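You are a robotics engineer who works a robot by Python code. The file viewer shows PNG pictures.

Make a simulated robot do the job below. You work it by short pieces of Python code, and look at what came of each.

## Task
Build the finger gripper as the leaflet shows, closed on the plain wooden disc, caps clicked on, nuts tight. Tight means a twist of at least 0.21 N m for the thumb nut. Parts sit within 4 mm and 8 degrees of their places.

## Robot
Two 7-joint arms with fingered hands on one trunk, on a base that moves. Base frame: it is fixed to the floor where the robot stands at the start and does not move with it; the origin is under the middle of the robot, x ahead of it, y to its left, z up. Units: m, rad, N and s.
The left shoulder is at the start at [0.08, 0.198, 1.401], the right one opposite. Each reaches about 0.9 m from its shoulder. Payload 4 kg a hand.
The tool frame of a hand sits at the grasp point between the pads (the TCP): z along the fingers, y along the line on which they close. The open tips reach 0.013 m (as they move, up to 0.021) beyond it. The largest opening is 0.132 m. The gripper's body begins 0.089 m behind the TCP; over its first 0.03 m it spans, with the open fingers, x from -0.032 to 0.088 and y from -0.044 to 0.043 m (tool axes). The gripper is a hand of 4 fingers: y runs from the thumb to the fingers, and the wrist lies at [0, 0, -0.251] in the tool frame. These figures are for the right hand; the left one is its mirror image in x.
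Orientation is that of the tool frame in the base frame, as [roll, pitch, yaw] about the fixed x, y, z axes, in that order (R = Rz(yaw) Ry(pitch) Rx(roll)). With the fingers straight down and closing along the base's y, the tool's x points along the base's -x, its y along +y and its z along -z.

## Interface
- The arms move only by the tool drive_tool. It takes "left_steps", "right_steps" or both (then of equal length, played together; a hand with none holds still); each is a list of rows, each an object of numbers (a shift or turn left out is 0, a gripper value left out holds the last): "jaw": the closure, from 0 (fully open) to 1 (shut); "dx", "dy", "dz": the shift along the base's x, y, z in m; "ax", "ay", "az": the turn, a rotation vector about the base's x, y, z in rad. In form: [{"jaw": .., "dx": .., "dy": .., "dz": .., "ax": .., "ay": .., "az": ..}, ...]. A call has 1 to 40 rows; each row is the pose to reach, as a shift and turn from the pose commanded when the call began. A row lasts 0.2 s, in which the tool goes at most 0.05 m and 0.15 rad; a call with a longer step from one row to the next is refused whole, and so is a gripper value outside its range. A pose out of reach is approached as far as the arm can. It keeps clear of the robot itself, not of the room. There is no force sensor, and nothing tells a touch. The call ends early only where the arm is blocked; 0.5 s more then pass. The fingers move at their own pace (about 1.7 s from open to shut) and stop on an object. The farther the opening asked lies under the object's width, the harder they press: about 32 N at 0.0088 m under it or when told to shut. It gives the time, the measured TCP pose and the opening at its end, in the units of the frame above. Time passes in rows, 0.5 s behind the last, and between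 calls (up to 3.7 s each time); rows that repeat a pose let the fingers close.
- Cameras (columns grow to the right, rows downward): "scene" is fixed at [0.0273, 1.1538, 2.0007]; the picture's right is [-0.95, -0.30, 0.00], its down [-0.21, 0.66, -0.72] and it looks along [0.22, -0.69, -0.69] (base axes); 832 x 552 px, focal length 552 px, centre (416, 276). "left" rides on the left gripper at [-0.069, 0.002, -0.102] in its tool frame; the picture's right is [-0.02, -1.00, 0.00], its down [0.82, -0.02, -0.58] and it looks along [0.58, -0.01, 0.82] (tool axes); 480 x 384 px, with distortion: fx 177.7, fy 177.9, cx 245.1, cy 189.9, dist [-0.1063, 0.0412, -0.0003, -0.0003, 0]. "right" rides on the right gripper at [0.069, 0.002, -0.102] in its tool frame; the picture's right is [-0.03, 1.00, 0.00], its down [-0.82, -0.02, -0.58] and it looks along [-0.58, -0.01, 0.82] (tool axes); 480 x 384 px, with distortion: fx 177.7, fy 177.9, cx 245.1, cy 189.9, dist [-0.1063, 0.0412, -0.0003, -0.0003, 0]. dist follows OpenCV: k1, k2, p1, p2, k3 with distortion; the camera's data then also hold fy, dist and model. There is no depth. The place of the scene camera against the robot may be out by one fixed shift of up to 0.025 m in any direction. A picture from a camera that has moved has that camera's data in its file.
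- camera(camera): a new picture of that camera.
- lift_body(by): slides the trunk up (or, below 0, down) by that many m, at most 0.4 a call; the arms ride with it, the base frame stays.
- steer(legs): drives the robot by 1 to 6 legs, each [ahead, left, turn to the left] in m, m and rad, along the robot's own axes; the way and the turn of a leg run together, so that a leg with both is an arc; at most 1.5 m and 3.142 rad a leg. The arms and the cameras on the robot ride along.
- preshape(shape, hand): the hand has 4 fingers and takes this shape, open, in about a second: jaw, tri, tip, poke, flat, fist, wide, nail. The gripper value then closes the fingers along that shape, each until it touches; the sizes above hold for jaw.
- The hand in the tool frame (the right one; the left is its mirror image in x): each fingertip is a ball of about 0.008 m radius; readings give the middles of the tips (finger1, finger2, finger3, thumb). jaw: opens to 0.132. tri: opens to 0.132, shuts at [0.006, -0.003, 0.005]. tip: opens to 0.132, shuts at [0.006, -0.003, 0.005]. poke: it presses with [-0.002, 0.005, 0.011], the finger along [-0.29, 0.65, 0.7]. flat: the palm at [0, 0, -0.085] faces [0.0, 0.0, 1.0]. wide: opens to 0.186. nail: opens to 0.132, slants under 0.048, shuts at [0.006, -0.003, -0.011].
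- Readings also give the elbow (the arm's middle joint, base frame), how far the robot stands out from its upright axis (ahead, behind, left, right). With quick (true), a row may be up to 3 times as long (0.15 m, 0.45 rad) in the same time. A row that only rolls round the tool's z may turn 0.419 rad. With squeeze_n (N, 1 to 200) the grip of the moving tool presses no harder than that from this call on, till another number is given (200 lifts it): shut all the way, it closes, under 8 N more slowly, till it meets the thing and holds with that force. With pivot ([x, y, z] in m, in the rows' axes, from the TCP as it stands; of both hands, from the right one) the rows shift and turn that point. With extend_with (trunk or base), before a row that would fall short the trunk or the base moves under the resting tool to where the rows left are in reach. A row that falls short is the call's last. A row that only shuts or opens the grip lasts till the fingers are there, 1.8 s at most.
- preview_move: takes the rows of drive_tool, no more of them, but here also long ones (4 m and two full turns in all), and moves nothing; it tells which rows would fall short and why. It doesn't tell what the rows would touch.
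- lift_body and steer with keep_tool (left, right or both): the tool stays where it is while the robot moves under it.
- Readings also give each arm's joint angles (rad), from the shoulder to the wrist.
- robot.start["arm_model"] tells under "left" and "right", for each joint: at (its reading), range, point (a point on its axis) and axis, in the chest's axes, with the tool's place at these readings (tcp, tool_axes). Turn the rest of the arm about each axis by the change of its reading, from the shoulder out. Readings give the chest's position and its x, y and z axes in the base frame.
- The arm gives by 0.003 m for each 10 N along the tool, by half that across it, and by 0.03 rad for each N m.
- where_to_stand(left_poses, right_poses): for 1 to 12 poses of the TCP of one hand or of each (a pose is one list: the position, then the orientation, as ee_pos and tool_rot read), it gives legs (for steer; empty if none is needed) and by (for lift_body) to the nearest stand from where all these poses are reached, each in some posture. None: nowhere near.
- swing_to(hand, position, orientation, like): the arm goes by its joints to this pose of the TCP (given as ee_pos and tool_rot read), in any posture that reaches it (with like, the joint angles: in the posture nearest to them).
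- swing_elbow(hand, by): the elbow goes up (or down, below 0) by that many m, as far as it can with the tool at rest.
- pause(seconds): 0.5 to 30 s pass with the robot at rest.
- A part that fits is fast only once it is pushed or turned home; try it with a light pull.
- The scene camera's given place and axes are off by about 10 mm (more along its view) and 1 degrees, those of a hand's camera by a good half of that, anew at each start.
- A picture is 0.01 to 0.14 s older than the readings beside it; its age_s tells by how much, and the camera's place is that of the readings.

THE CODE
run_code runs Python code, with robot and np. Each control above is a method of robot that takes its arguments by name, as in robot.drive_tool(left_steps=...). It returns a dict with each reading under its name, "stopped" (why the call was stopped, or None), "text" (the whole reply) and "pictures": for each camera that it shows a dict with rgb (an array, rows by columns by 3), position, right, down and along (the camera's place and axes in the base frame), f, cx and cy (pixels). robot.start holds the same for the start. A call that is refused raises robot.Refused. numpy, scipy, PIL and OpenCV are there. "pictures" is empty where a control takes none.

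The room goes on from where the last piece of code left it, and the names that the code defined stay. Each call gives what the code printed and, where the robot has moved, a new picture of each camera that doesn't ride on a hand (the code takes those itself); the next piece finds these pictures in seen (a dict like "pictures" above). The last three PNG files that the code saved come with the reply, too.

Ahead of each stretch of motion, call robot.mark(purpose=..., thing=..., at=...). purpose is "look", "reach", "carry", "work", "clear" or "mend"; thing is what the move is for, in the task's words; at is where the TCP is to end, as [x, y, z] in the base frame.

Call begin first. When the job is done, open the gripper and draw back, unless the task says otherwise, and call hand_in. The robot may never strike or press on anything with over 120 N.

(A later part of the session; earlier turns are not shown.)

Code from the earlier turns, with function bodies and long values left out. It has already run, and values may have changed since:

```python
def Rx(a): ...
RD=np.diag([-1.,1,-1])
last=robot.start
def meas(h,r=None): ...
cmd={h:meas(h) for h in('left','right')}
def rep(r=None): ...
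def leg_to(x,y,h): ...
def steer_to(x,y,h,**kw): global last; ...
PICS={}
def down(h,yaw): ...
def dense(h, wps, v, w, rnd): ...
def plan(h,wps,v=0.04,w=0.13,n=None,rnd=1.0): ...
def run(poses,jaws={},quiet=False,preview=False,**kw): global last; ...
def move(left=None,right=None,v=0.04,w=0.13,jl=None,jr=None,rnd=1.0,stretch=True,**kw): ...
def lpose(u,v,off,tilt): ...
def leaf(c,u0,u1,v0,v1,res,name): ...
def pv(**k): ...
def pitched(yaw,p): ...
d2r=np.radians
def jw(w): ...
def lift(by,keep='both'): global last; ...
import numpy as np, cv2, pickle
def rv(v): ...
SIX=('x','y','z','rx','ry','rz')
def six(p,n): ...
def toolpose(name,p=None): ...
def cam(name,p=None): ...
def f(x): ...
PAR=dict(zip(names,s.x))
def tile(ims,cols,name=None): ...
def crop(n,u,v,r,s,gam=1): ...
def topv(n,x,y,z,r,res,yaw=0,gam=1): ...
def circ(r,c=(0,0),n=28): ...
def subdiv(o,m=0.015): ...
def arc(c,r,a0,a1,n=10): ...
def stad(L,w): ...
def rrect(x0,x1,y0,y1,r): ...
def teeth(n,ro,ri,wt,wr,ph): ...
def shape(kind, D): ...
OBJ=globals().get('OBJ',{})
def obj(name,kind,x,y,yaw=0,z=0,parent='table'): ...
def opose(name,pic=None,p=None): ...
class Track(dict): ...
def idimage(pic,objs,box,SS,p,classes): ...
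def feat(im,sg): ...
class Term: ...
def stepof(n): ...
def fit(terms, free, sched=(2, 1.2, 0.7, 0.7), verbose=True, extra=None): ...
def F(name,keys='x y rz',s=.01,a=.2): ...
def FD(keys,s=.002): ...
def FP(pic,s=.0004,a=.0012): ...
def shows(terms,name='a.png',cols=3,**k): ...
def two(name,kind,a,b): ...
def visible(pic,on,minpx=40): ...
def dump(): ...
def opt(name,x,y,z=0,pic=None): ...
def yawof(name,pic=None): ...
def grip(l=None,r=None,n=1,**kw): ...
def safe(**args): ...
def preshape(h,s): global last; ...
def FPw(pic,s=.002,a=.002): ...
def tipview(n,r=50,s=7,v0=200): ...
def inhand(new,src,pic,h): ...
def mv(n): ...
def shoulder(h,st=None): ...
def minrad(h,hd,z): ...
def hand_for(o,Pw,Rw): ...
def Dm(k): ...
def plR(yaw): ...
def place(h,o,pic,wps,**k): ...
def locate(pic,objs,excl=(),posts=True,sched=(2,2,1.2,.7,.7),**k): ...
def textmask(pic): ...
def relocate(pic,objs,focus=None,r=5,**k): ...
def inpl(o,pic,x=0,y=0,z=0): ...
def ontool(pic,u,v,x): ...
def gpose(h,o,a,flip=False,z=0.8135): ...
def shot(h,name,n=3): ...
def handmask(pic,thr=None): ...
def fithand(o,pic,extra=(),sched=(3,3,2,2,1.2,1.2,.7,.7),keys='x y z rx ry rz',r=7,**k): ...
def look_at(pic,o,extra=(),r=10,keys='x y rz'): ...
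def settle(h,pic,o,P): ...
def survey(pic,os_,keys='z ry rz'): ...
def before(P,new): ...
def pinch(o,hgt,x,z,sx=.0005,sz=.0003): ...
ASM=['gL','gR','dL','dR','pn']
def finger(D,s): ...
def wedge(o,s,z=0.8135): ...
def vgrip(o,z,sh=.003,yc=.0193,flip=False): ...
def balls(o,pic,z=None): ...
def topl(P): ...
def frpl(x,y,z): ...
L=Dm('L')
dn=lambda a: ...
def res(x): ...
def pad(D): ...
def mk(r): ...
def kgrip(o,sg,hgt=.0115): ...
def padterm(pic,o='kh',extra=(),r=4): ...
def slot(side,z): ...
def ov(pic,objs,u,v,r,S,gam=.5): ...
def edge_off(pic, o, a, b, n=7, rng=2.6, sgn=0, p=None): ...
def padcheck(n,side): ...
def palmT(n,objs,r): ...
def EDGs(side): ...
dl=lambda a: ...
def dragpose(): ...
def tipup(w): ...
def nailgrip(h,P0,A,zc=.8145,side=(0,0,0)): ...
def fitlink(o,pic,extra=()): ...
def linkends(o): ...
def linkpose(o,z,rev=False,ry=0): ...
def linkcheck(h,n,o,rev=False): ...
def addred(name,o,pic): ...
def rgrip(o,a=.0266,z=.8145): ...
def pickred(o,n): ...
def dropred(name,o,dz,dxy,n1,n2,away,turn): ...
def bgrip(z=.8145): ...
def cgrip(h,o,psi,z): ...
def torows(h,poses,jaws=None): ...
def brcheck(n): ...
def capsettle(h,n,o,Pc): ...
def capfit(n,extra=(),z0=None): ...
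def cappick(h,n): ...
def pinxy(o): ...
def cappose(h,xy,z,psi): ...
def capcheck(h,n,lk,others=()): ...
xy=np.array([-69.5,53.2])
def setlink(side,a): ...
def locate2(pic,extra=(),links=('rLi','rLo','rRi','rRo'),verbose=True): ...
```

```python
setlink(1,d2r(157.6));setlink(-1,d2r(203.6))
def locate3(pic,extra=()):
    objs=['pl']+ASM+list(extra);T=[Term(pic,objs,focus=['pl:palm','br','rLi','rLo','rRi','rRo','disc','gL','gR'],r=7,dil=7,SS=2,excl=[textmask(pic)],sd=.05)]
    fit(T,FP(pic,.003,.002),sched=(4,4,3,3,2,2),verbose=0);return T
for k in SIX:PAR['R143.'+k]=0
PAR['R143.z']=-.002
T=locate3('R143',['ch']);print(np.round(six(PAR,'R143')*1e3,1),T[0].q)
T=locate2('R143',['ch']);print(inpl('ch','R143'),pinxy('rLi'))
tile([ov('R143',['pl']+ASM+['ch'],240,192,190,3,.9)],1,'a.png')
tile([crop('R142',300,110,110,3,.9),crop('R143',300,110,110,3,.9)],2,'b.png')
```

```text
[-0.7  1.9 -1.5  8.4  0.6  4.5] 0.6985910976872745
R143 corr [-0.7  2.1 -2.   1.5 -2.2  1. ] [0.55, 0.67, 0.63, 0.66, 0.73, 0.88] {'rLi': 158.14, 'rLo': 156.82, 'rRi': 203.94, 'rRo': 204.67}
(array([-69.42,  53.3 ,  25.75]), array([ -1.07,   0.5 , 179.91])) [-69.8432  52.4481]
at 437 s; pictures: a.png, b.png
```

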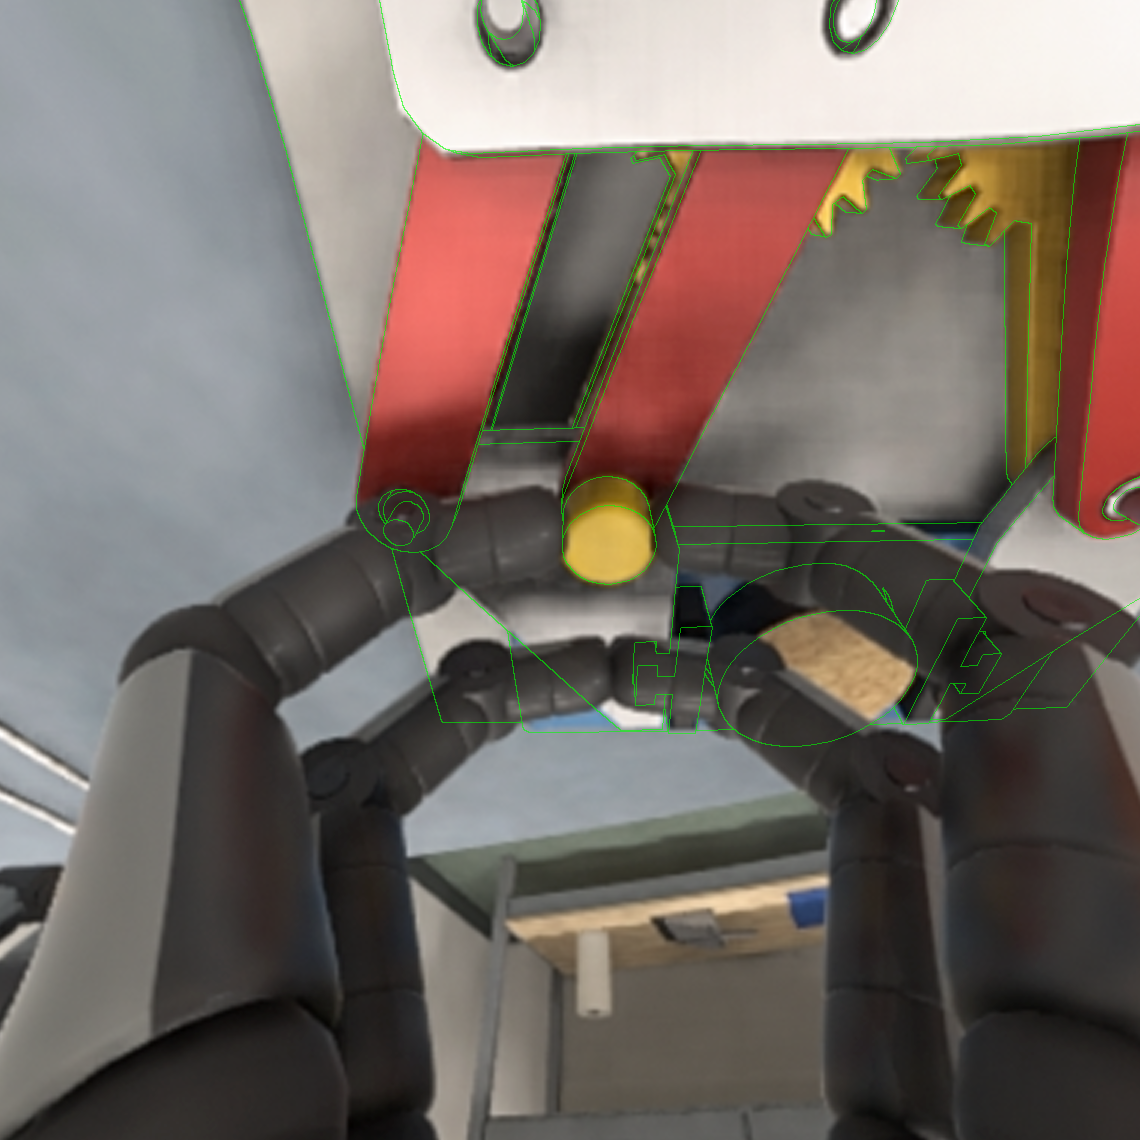

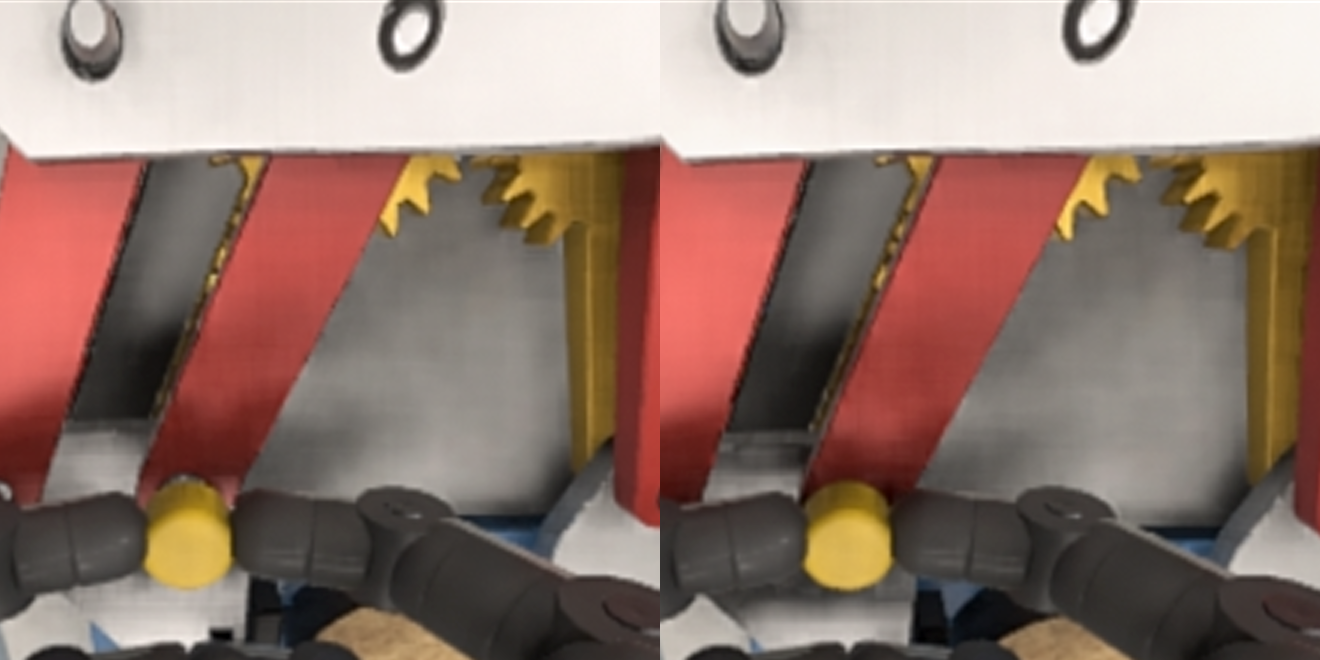

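```python
cmd['right']=toolpose('R143');P,A=cmd['right']
grip(r=jw(.023),n=2,quiet=True)
robot.mark(purpose='work',thing='cap',at=[float(x) for x in P+[0,0,.008]])
safe(right=[(P+[0,0,.016],A,.012)],quiet=True,rnd=.4)
def capz(h,n,name,lk,show='a.png'):
    shot(h,n);PAR[n+'.z']=-.001
    if name not in OBJ:
        obj(name,'cap',*(pinxy(lk)*1e-3),0,.025,'pl');ASM.append(name)
    locate3(n);locate2(n)
    PAR[name+'.x'],PAR[name+'.y']=pinxy(lk)*1e-3
    t=Term(n,['pl']+ASM,focus=name,r=4,dil=3);xy=pinxy(lk)*1e-3
    fit([t],{name+'.x':(xy[0],.0002),name+'.y':(xy[1],.0005),name+'.z':.005},sched=(2,1.2,.7,.7))
    if show: tile([crop(n,253,165,50,8,.9),ov(n,['pl']+ASM,253,165,50,8,.9)],2,show)
capz('right','R144','cLi','rLi')
```

```text
R144 corr [ 0.5  0.2 -1.1  5.2  1.4  1.6] [0.62, 0.66, 0.7, 0.59, 0.63, 0.69] {'rLi': 157.72, 'rLo': 156.76, 'rRi': 204.2, 'rRo': 204.55}
cLi.x=-69.60(0.16|0.00) cLi.y=53.52(0.08|0.04) cLi.z=25.79(0.35|-0.05)
q [('R144', 0.73)]
at 440 s; pictures: scene, a.png
```

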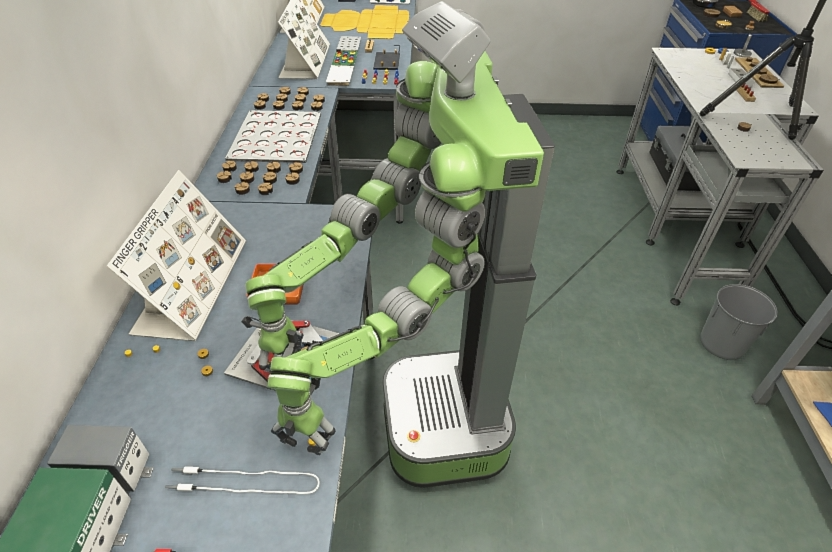

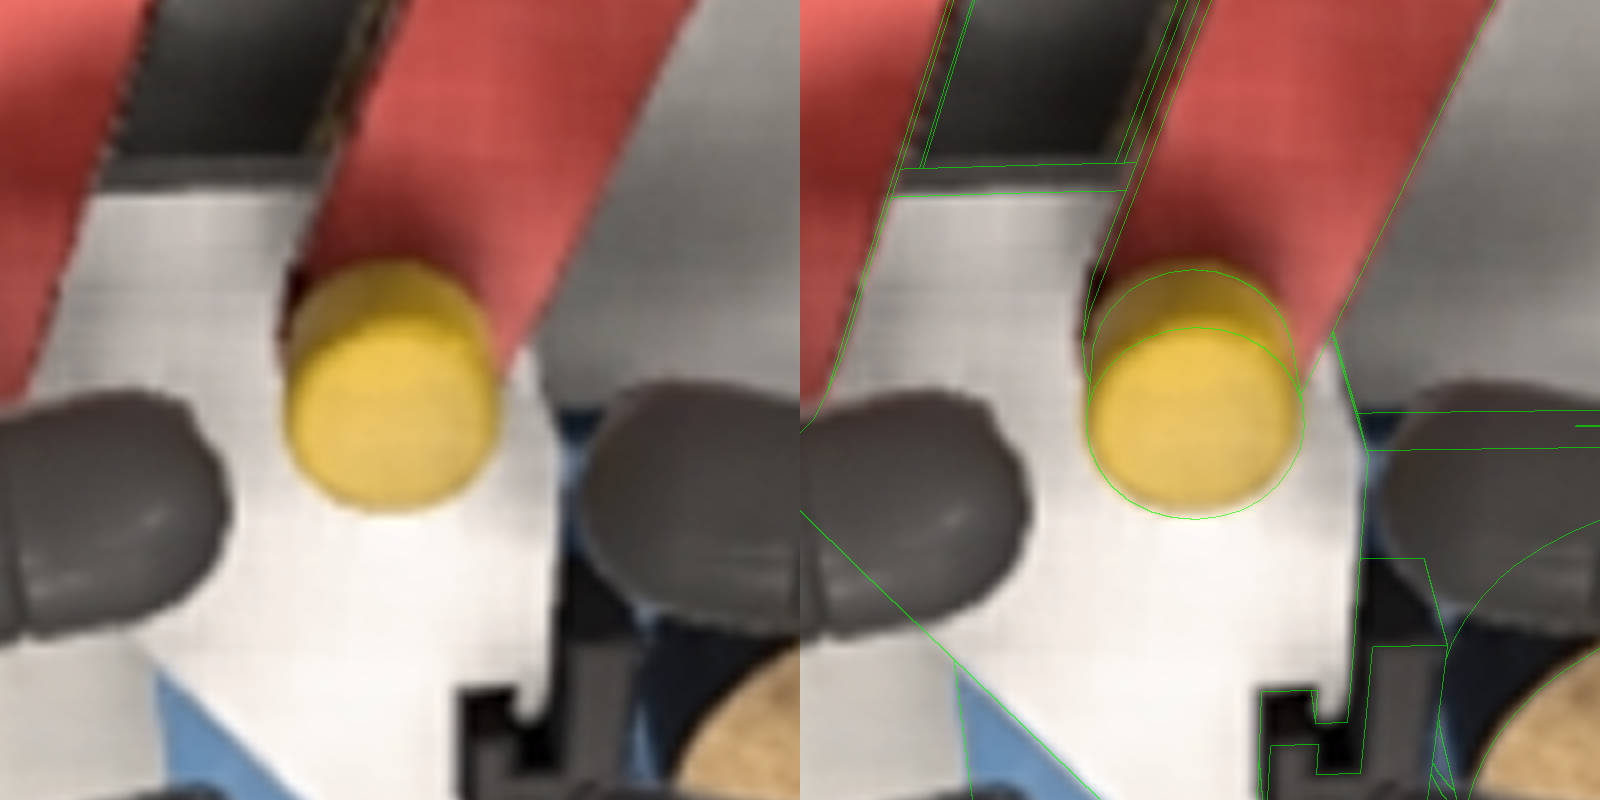

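```python
import inspect
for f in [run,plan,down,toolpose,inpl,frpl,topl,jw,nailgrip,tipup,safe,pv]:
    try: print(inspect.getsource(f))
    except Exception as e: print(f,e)
print(last['right_fingertips'],last['right_width'],last['right_joint angles'])
P,A=toolpose('R144');print(P,A)
c=opt('cLi',0,0);print(c, (A).T@(c-P))
print(RD)
from PIL import Image
Image.fromarray(np.clip(PICS['R144']['rgb'],0,255).astype('uint8')).resize((1440,1152),Image.LANCZOS).save('a.png')
```

```text
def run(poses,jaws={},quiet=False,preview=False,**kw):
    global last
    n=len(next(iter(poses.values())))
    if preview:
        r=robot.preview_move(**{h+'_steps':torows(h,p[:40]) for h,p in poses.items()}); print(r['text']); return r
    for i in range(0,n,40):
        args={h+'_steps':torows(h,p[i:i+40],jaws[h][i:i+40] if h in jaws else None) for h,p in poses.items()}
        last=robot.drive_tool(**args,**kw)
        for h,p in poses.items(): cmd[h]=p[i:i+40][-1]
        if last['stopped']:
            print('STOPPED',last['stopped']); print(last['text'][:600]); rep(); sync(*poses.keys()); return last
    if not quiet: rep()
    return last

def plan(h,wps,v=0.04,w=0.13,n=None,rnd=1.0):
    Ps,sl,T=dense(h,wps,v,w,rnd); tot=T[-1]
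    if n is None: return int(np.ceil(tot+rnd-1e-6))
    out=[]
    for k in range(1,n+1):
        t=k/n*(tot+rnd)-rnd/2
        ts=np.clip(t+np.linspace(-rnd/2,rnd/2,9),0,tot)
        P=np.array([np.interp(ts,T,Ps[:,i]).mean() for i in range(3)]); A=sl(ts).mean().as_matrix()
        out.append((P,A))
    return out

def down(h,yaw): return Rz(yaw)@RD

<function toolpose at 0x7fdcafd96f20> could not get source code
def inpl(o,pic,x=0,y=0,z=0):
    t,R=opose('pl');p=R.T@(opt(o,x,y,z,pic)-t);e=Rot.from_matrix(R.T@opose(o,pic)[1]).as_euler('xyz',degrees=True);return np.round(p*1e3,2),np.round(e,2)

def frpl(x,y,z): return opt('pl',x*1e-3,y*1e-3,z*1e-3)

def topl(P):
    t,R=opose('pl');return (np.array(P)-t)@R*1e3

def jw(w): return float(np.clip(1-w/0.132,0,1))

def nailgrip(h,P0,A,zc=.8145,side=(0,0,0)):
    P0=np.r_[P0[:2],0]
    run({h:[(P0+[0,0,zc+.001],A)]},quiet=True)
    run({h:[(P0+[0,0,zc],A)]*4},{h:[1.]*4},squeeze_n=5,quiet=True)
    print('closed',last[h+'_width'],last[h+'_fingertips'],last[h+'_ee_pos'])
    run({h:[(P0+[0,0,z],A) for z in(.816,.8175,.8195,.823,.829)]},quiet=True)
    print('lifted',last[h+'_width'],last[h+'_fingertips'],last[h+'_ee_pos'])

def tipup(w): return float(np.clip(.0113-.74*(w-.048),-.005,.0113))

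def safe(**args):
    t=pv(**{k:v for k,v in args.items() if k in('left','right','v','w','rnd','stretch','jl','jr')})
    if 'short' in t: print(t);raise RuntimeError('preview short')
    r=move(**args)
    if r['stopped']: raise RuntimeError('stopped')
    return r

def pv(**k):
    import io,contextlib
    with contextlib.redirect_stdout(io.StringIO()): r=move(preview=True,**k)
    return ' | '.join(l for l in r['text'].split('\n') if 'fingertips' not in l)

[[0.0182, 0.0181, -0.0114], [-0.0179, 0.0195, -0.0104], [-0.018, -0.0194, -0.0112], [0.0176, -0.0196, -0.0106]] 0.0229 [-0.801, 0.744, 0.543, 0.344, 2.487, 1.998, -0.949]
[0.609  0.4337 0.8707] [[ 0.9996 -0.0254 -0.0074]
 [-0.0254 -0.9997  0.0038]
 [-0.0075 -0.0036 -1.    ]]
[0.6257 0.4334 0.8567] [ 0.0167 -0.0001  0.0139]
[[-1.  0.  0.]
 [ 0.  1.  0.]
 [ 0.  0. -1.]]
at 440 s; pictures: a.png
```

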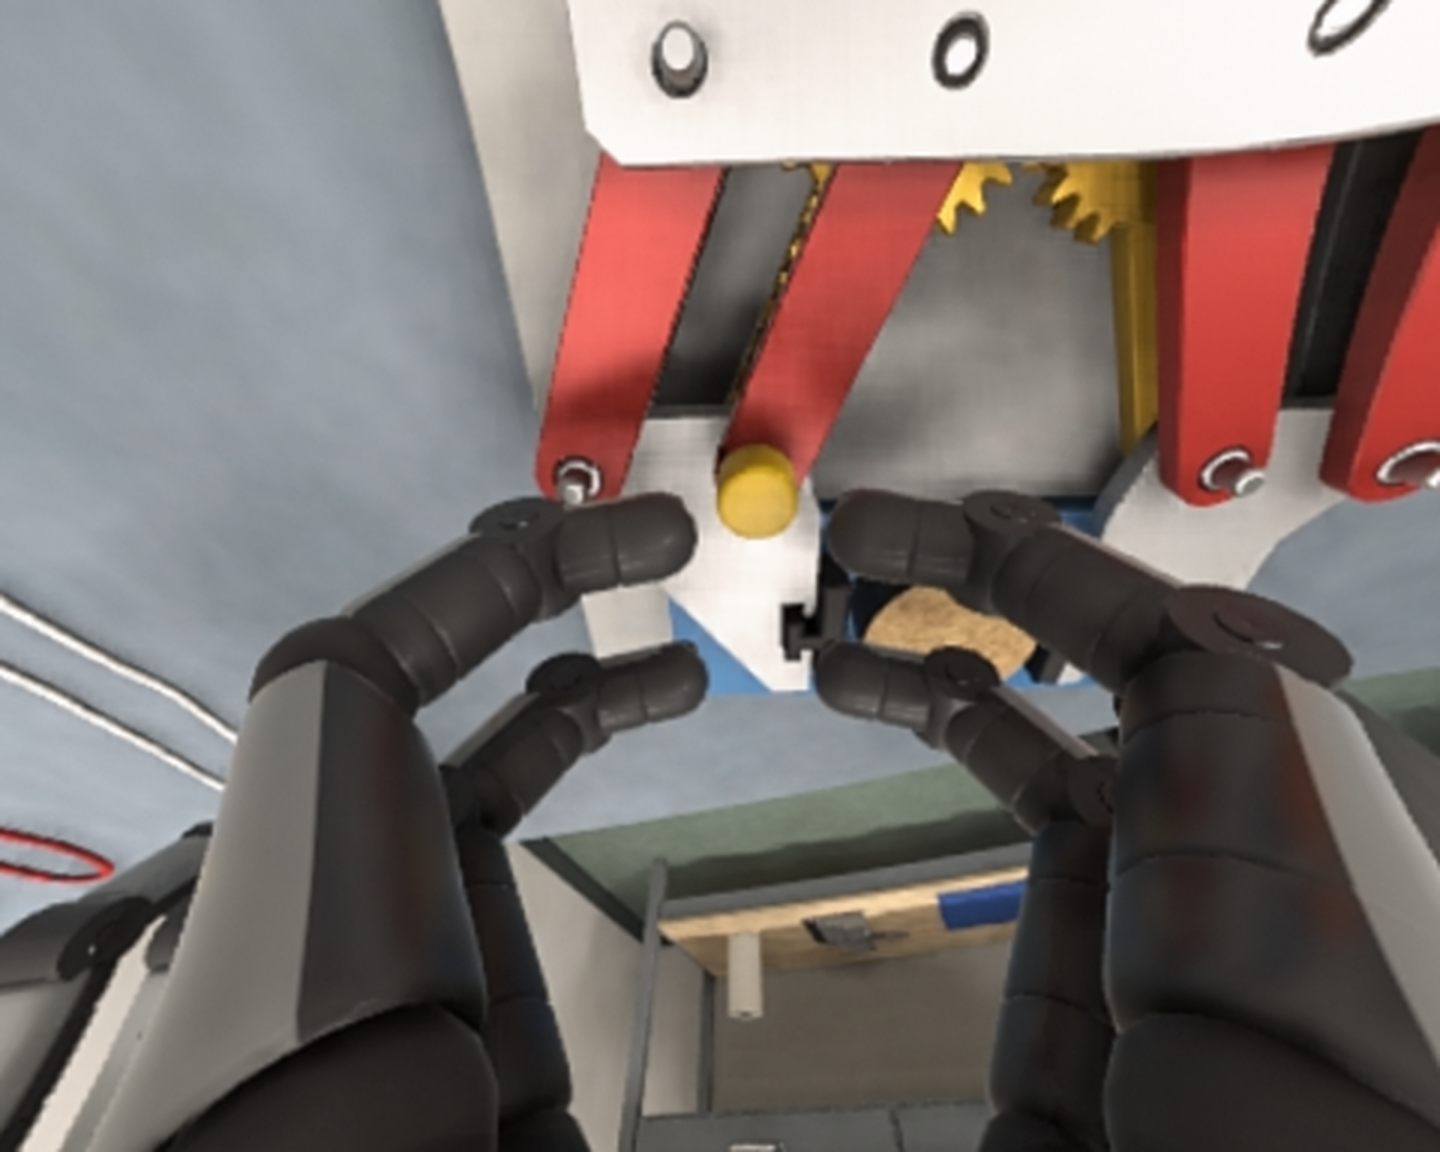

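```python
P,A=cmd['right'];P=P+np.array([-.001,0,0])
robot.mark(purpose='work',thing='cap',at=list(P+[0,0,-.016]))
run({'right':[(P+[0,0,z],A) for z in(0,0,-.003,-.007,-.010,-.013,-.016,-.016)]},{'right':[1.]*8},squeeze_n=30,quiet=True)
print(last['right_ee_pos'],cmd['right'][0],last['right_fingertips'],last['right_width'])
shot('right','R145');Ppress=P.copy()
locate3('R145');locate2('R145');print(toolpose('R145')[0])
tile([crop('R145',253,185,66,6,.9),ov('R145',['pl']+ASM,253,185,66,6,.9)],2,'a.png')
```

```text
[0.6079, 0.4328, 0.865] [0.6083 0.4332 0.8535] [[0.0178, 0.0038, -0.0121], [-0.0175, 0.0045, -0.0117], [-0.0177, -0.0044, -0.0121], [0.0186, -0.0061, -0.0117]] 0.0001
R145 corr [ 0.5  1.4 -2.2  5.3  3.7 -0.2] [0.59, 0.67, 0.67, 0.62, 0.7, 0.8] {'rLi': 157.71, 'rLo': 156.64, 'rRi': 204.17, 'rRo': 204.53}
[0.6084 0.4342 0.8628]
at 442 s; pictures: scene, a.png
```

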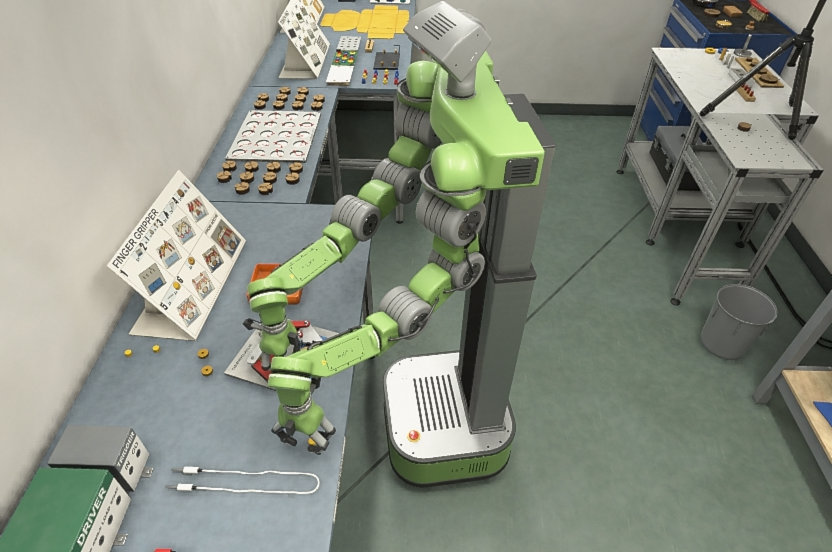

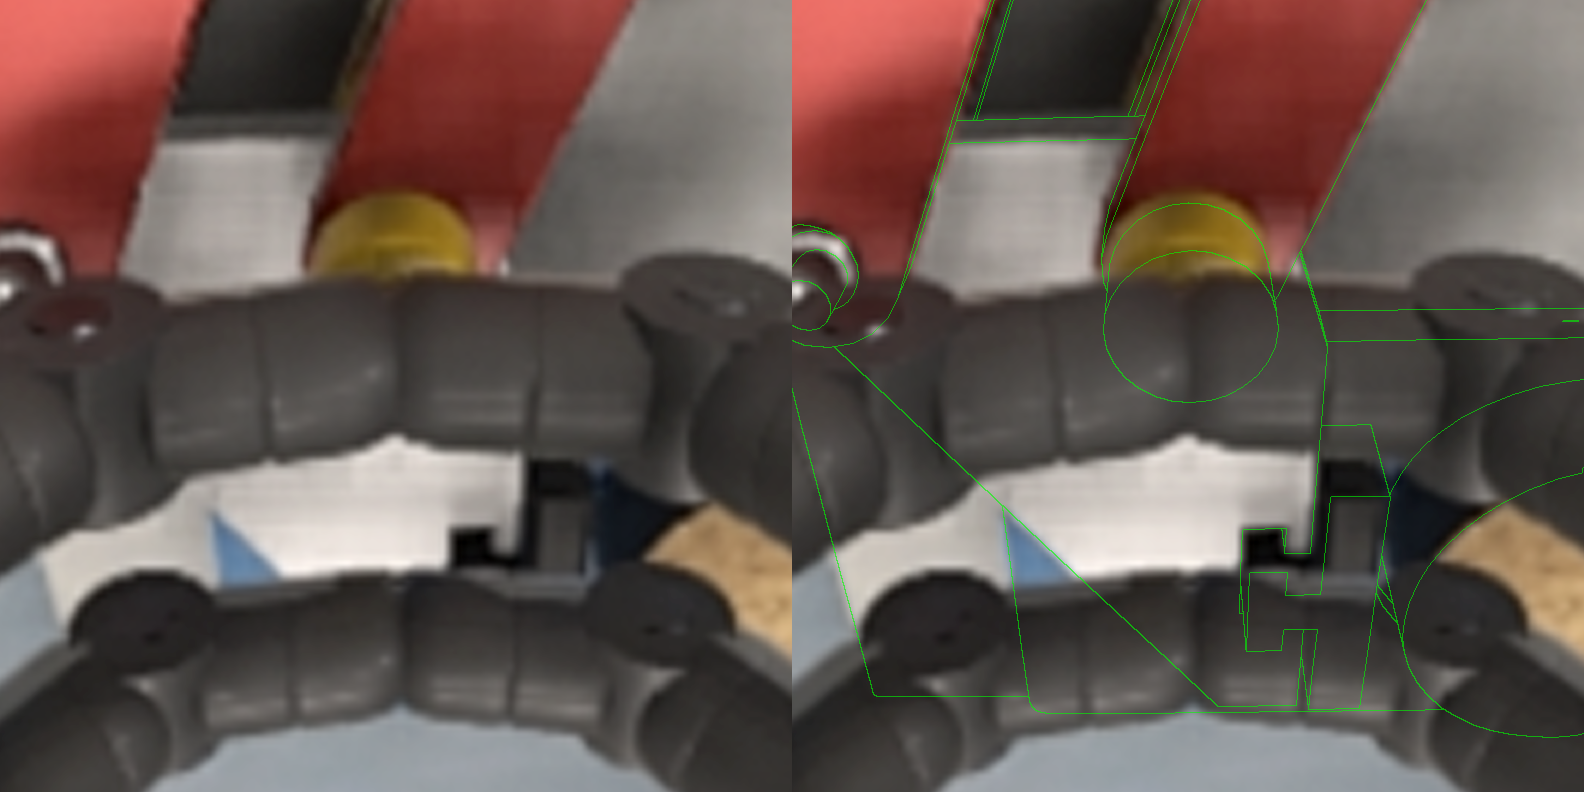

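```python
n='R145';print(six(PAR,'cLi')*1e3)
import cv2
im=PICS[n]['rgb'];m=np.zeros(im.shape[:2],bool);m[163:,:]=True
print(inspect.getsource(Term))
```

```text
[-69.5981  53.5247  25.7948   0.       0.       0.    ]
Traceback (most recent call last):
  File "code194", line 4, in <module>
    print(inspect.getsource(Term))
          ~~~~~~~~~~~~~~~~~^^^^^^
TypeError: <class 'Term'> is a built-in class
at 442 s; pictures: none, as the robot has not moved
```

```python
P,A=Ppress,cmd['right'][1]
run({'right':[(P+[0,0,z],A) for z in(-.008,-.002,0,0)]},{'right':[1,1,jw(.023),jw(.023)]},quiet=True)
print(last['right_ee_pos'],cmd['right'][0],last['right_fingertips'],last['right_width'])
capz('right','R146','cLi','rLi');print(six(PAR,'cLi')*1e3,toolpose('R146')[0])
tile([crop('R144',253,165,30,14,.9),crop('R146',253,165,30,14,.9)],2,'b.png')
```

```text
[0.6075, 0.434, 0.8721] [0.6083 0.4332 0.8695] [[0.0181, 0.0191, -0.0113], [-0.0185, 0.0194, -0.0097], [-0.0176, -0.0194, -0.0114], [0.0173, -0.0205, -0.01]] 0.0209
R146 corr [ 1.   0.2 -1.5  4.8  1.   1.7] [0.63, 0.67, 0.7, 0.62, 0.63, 0.7] {'rLi': 157.48, 'rLo': 156.74, 'rRi': 204.24, 'rRo': 204.46}
cLi.x=-69.43(0.14|0.04) cLi.y=53.42(0.08|0.01) cLi.z=24.74(0.23|0.02)
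q [('R146', 0.7)]
[-69.4315  53.4244  24.7353   0.       0.       0.    ] [0.6085 0.4342 0.8706]
at 444 s; pictures: scene, a.png, b.png
```

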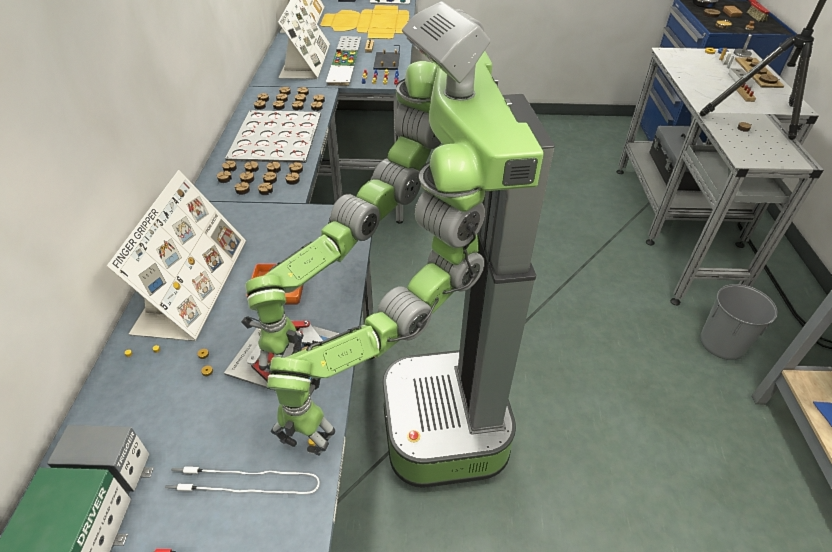

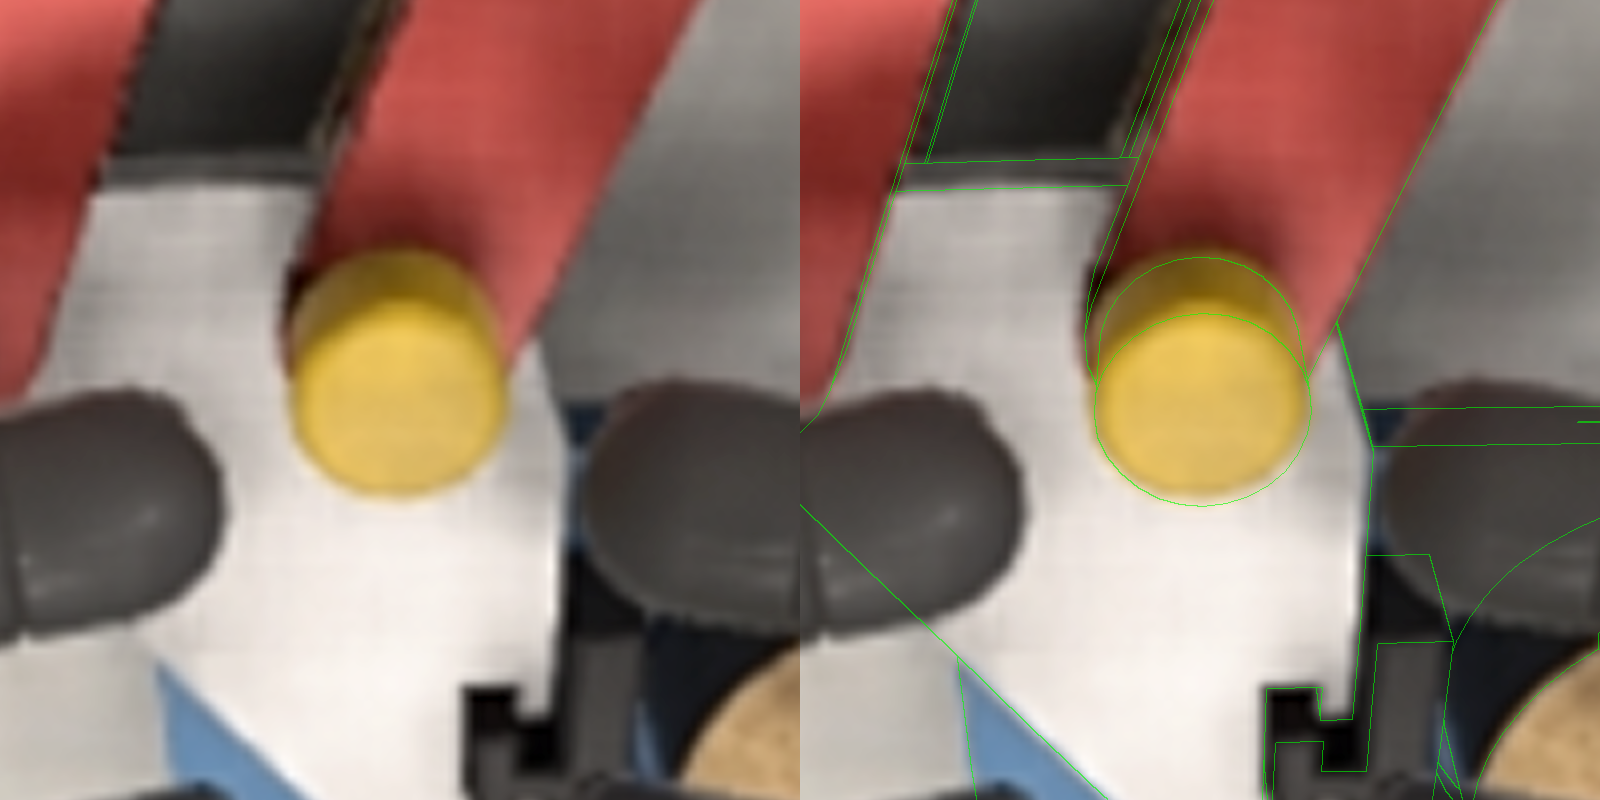

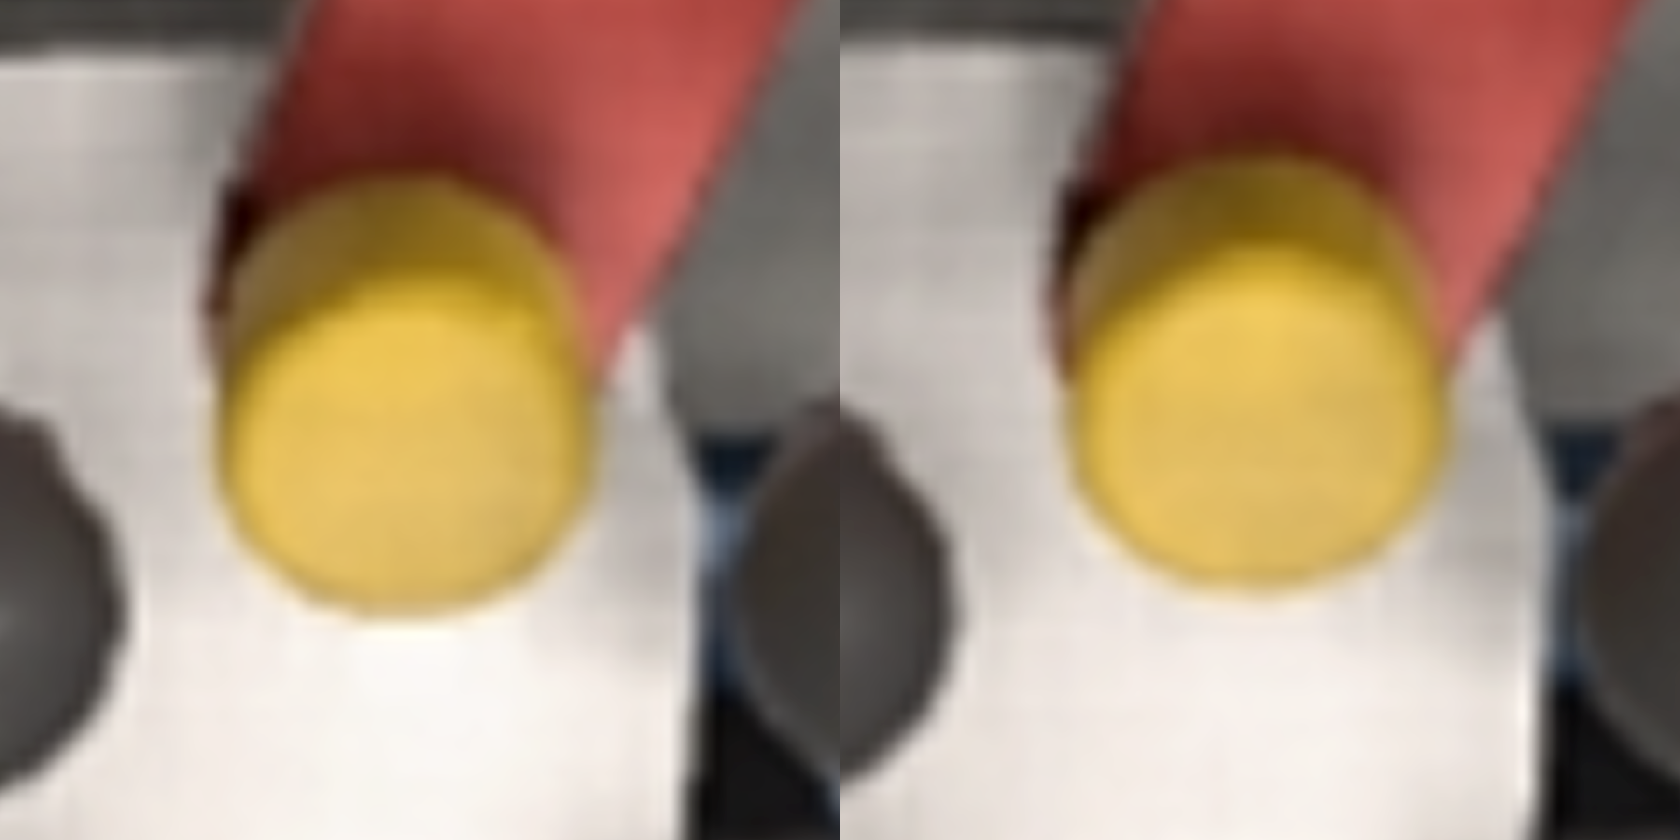

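```python
P,A=cmd['right'];Pg=P.copy();Pg[2]=.8555
robot.mark(purpose='work',thing='cap',at=list(Pg+[0,0,.003]))
run({'right':[(Pg+[0,0,z],A) for z in(.007,.002,0)]},quiet=True)
grip(r=1.,n=3,squeeze_n=3,quiet=True);shot('right','R147');print(last['right_ee_pos'],last['right_width'],last['right_fingertips'])
run({'right':[(Pg+[0,0,z],A) for z in(.003,)]},quiet=True);shot('right','R148');print(last['right_ee_pos'],last['right_width'],last['right_fingertips'])
tile([crop('R147',253,150,66,6,.9),crop('R148',253,150,66,6,.9)],2,'a.png')
```

```text
[0.6079, 0.4346, 0.8578] 0.008 [[0.0187, 0.0148, -0.0115], [-0.0178, 0.0071, -0.0115], [-0.0192, -0.0077, -0.0109], [0.0184, -0.0149, -0.0111]]
[0.6073, 0.4334, 0.8614] 0.0061 [[0.0181, 0.0139, -0.0103], [-0.0179, 0.0069, -0.0108], [-0.0179, -0.0061, -0.0107], [0.0184, -0.0149, -0.0111]]
at 447 s; pictures: scene, a.png
```

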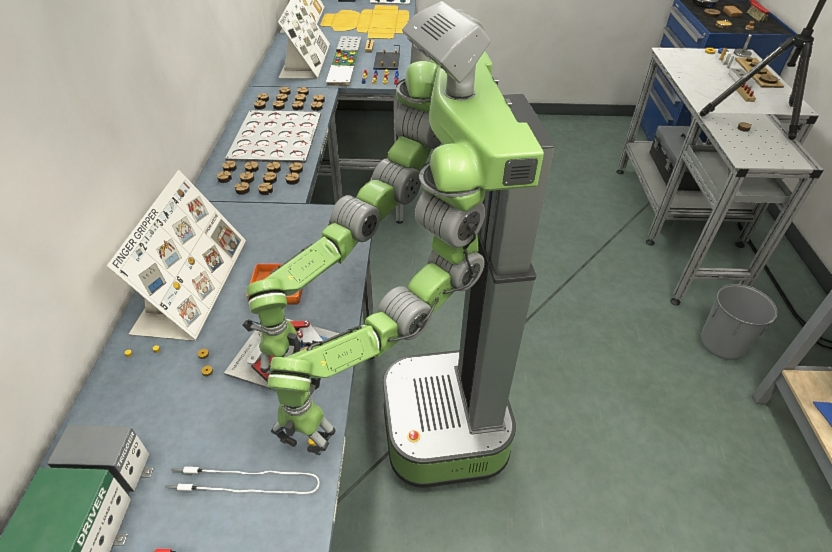

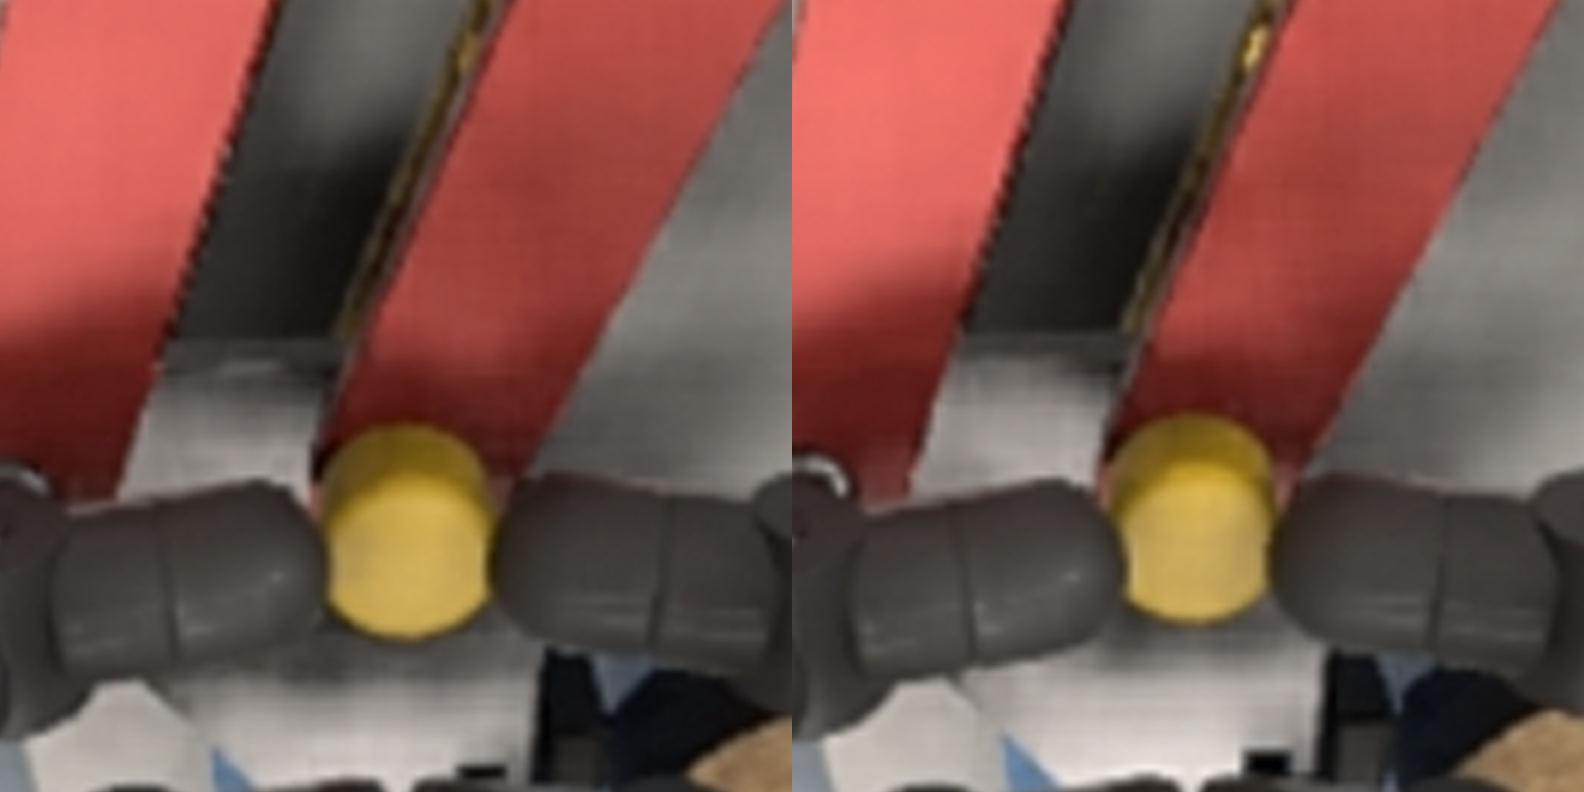

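```python
for n in ['R140','R141','R142','R143','R147','R148']:
    if n in PICS: print(n,PICS[n]['tips'][[0,3]].tolist(),PICS[n]['w'],PICS[n]['P'])
for n in ['R147','R148']:
    PAR[n+'.z']=-.001;locate3(n);locate2(n)
    t=Term(n,['pl']+ASM,focus='cLi',r=4,dil=3);xy=pinxy('rLi')*1e-3
    fit([t],{'cLi.x':(xy[0],.0002),'cLi.y':(xy[1],.0005),'cLi.z':.005},sched=(2,1.2,.7,.7));print(topl(toolpose(n)[0]))
tile([crop(n,253,175,40,8,.9) for n in ['R142','R143','R147','R148']],2,'a.png')
```

```text
R140 [[0.0184, 0.0133, -0.011], [0.019, -0.0153, -0.0116]] 0.0066 [ 0.8203 -0.15    0.8288]
R141 [[0.0185, 0.0142, -0.0111], [0.0183, -0.0144, -0.0123]] 0.0066 [0.6098 0.4338 0.881 ]
R142 [[0.018, 0.0127, -0.0105], [0.0173, -0.0144, -0.011]] 0.0065 [0.6075 0.4327 0.8612]
R143 [[0.018, 0.0127, -0.0105], [0.0173, -0.0144, -0.011]] 0.0065 [0.61   0.4311 0.8555]
R147 [[0.0187, 0.0148, -0.0115], [0.0184, -0.0149, -0.0111]] 0.008 [0.6079 0.4346 0.8578]
R148 [[0.0181, 0.0139, -0.0103], [0.0184, -0.0149, -0.0111]] 0.0061 [0.6073 0.4334 0.8614]
R147 corr [ 0.3  0.5 -1.2  4.5  0.5  1.3] [0.56, 0.7, 0.64, 0.64, 0.69, 0.89] {'rLi': 157.81, 'rLo': 156.76, 'rRi': 204.07, 'rRo': 204.65}
cLi.x=-69.75(0.12|-0.02) cLi.y=53.29(0.07|0.06) cLi.z=23.86(0.21|-0.06)
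q [('R147', 0.68)]
[-87.088   54.8533  25.72  ]
R148 corr [ 1.1  1.3 -1.9  4.2  1.8  1.6] [0.58, 0.69, 0.67, 0.63, 0.74, 0.83] {'rLi': 157.71, 'rLo': 156.73, 'rRi': 204.06, 'rRo': 204.51}
cLi.x=-69.82(0.12|-0.02) cLi.y=53.07(0.07|0.02) cLi.z=23.62(0.22|-0.05)
q [('R148', 0.58)]
[-86.853   54.4387  28.5583]
at 447 s; pictures: a.png
```

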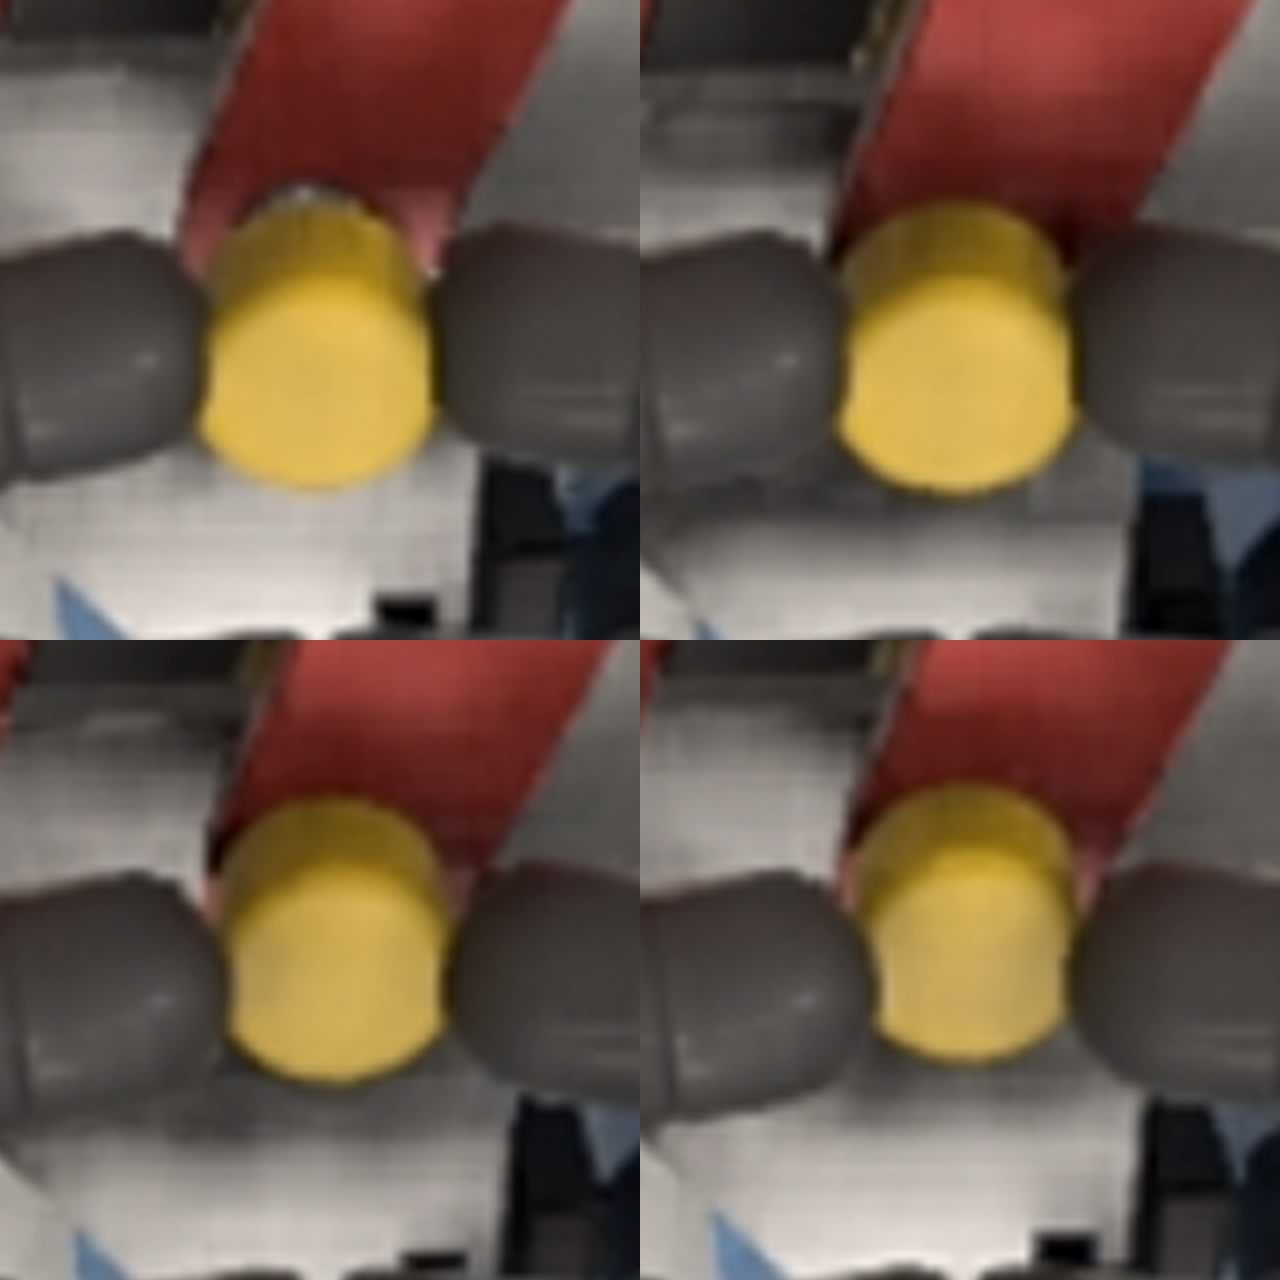

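```python
PAR['cLi.z']=.0237
shot('left','L149');t=look_at('L149','cap3');print(opt('cap3',0,0))
Pc,Ac=cgrip('left','cap3',-91.4,.8182);print(Pc,cmd['left'][0],meas('left')[0])
P,A=cmd['right']
Wr=[(P+[0,0,.012],A),(P+[0,-.01,.06],A),(np.array([.72,.2,.94]),dn(165)),(np.array([.83,0.0,.95]),dn(140)),(np.array([.845,-.16,.95]),dn(125))]
print(pv(right=Wr,v=.048))
print(last['right_joint angles'],last['left_joint angles'])
sc=PICS.get('scene',None)
tile([crop('L149',253,165,50,8,.9),ov('L149',['cap3'],253,165,50,8,.9)],2,'a.png')
```

```text
cap3 [462.1 589.6] yaw -10.7 dz 1.2 q 0.90
[0.4621 0.5896 0.8202]
[0.4626 0.6076 0.8182] [0.4629 0.6082 0.8617] [0.4629 0.6082 0.8605]
every row is in reach
[-0.803, 0.759, 0.496, 0.353, 2.506, 1.962, -0.929] [0.616, -0.19, 1.255, 0.787, 0.866, -2.337, -0.23]
at 447 s; pictures: scene, a.png
```

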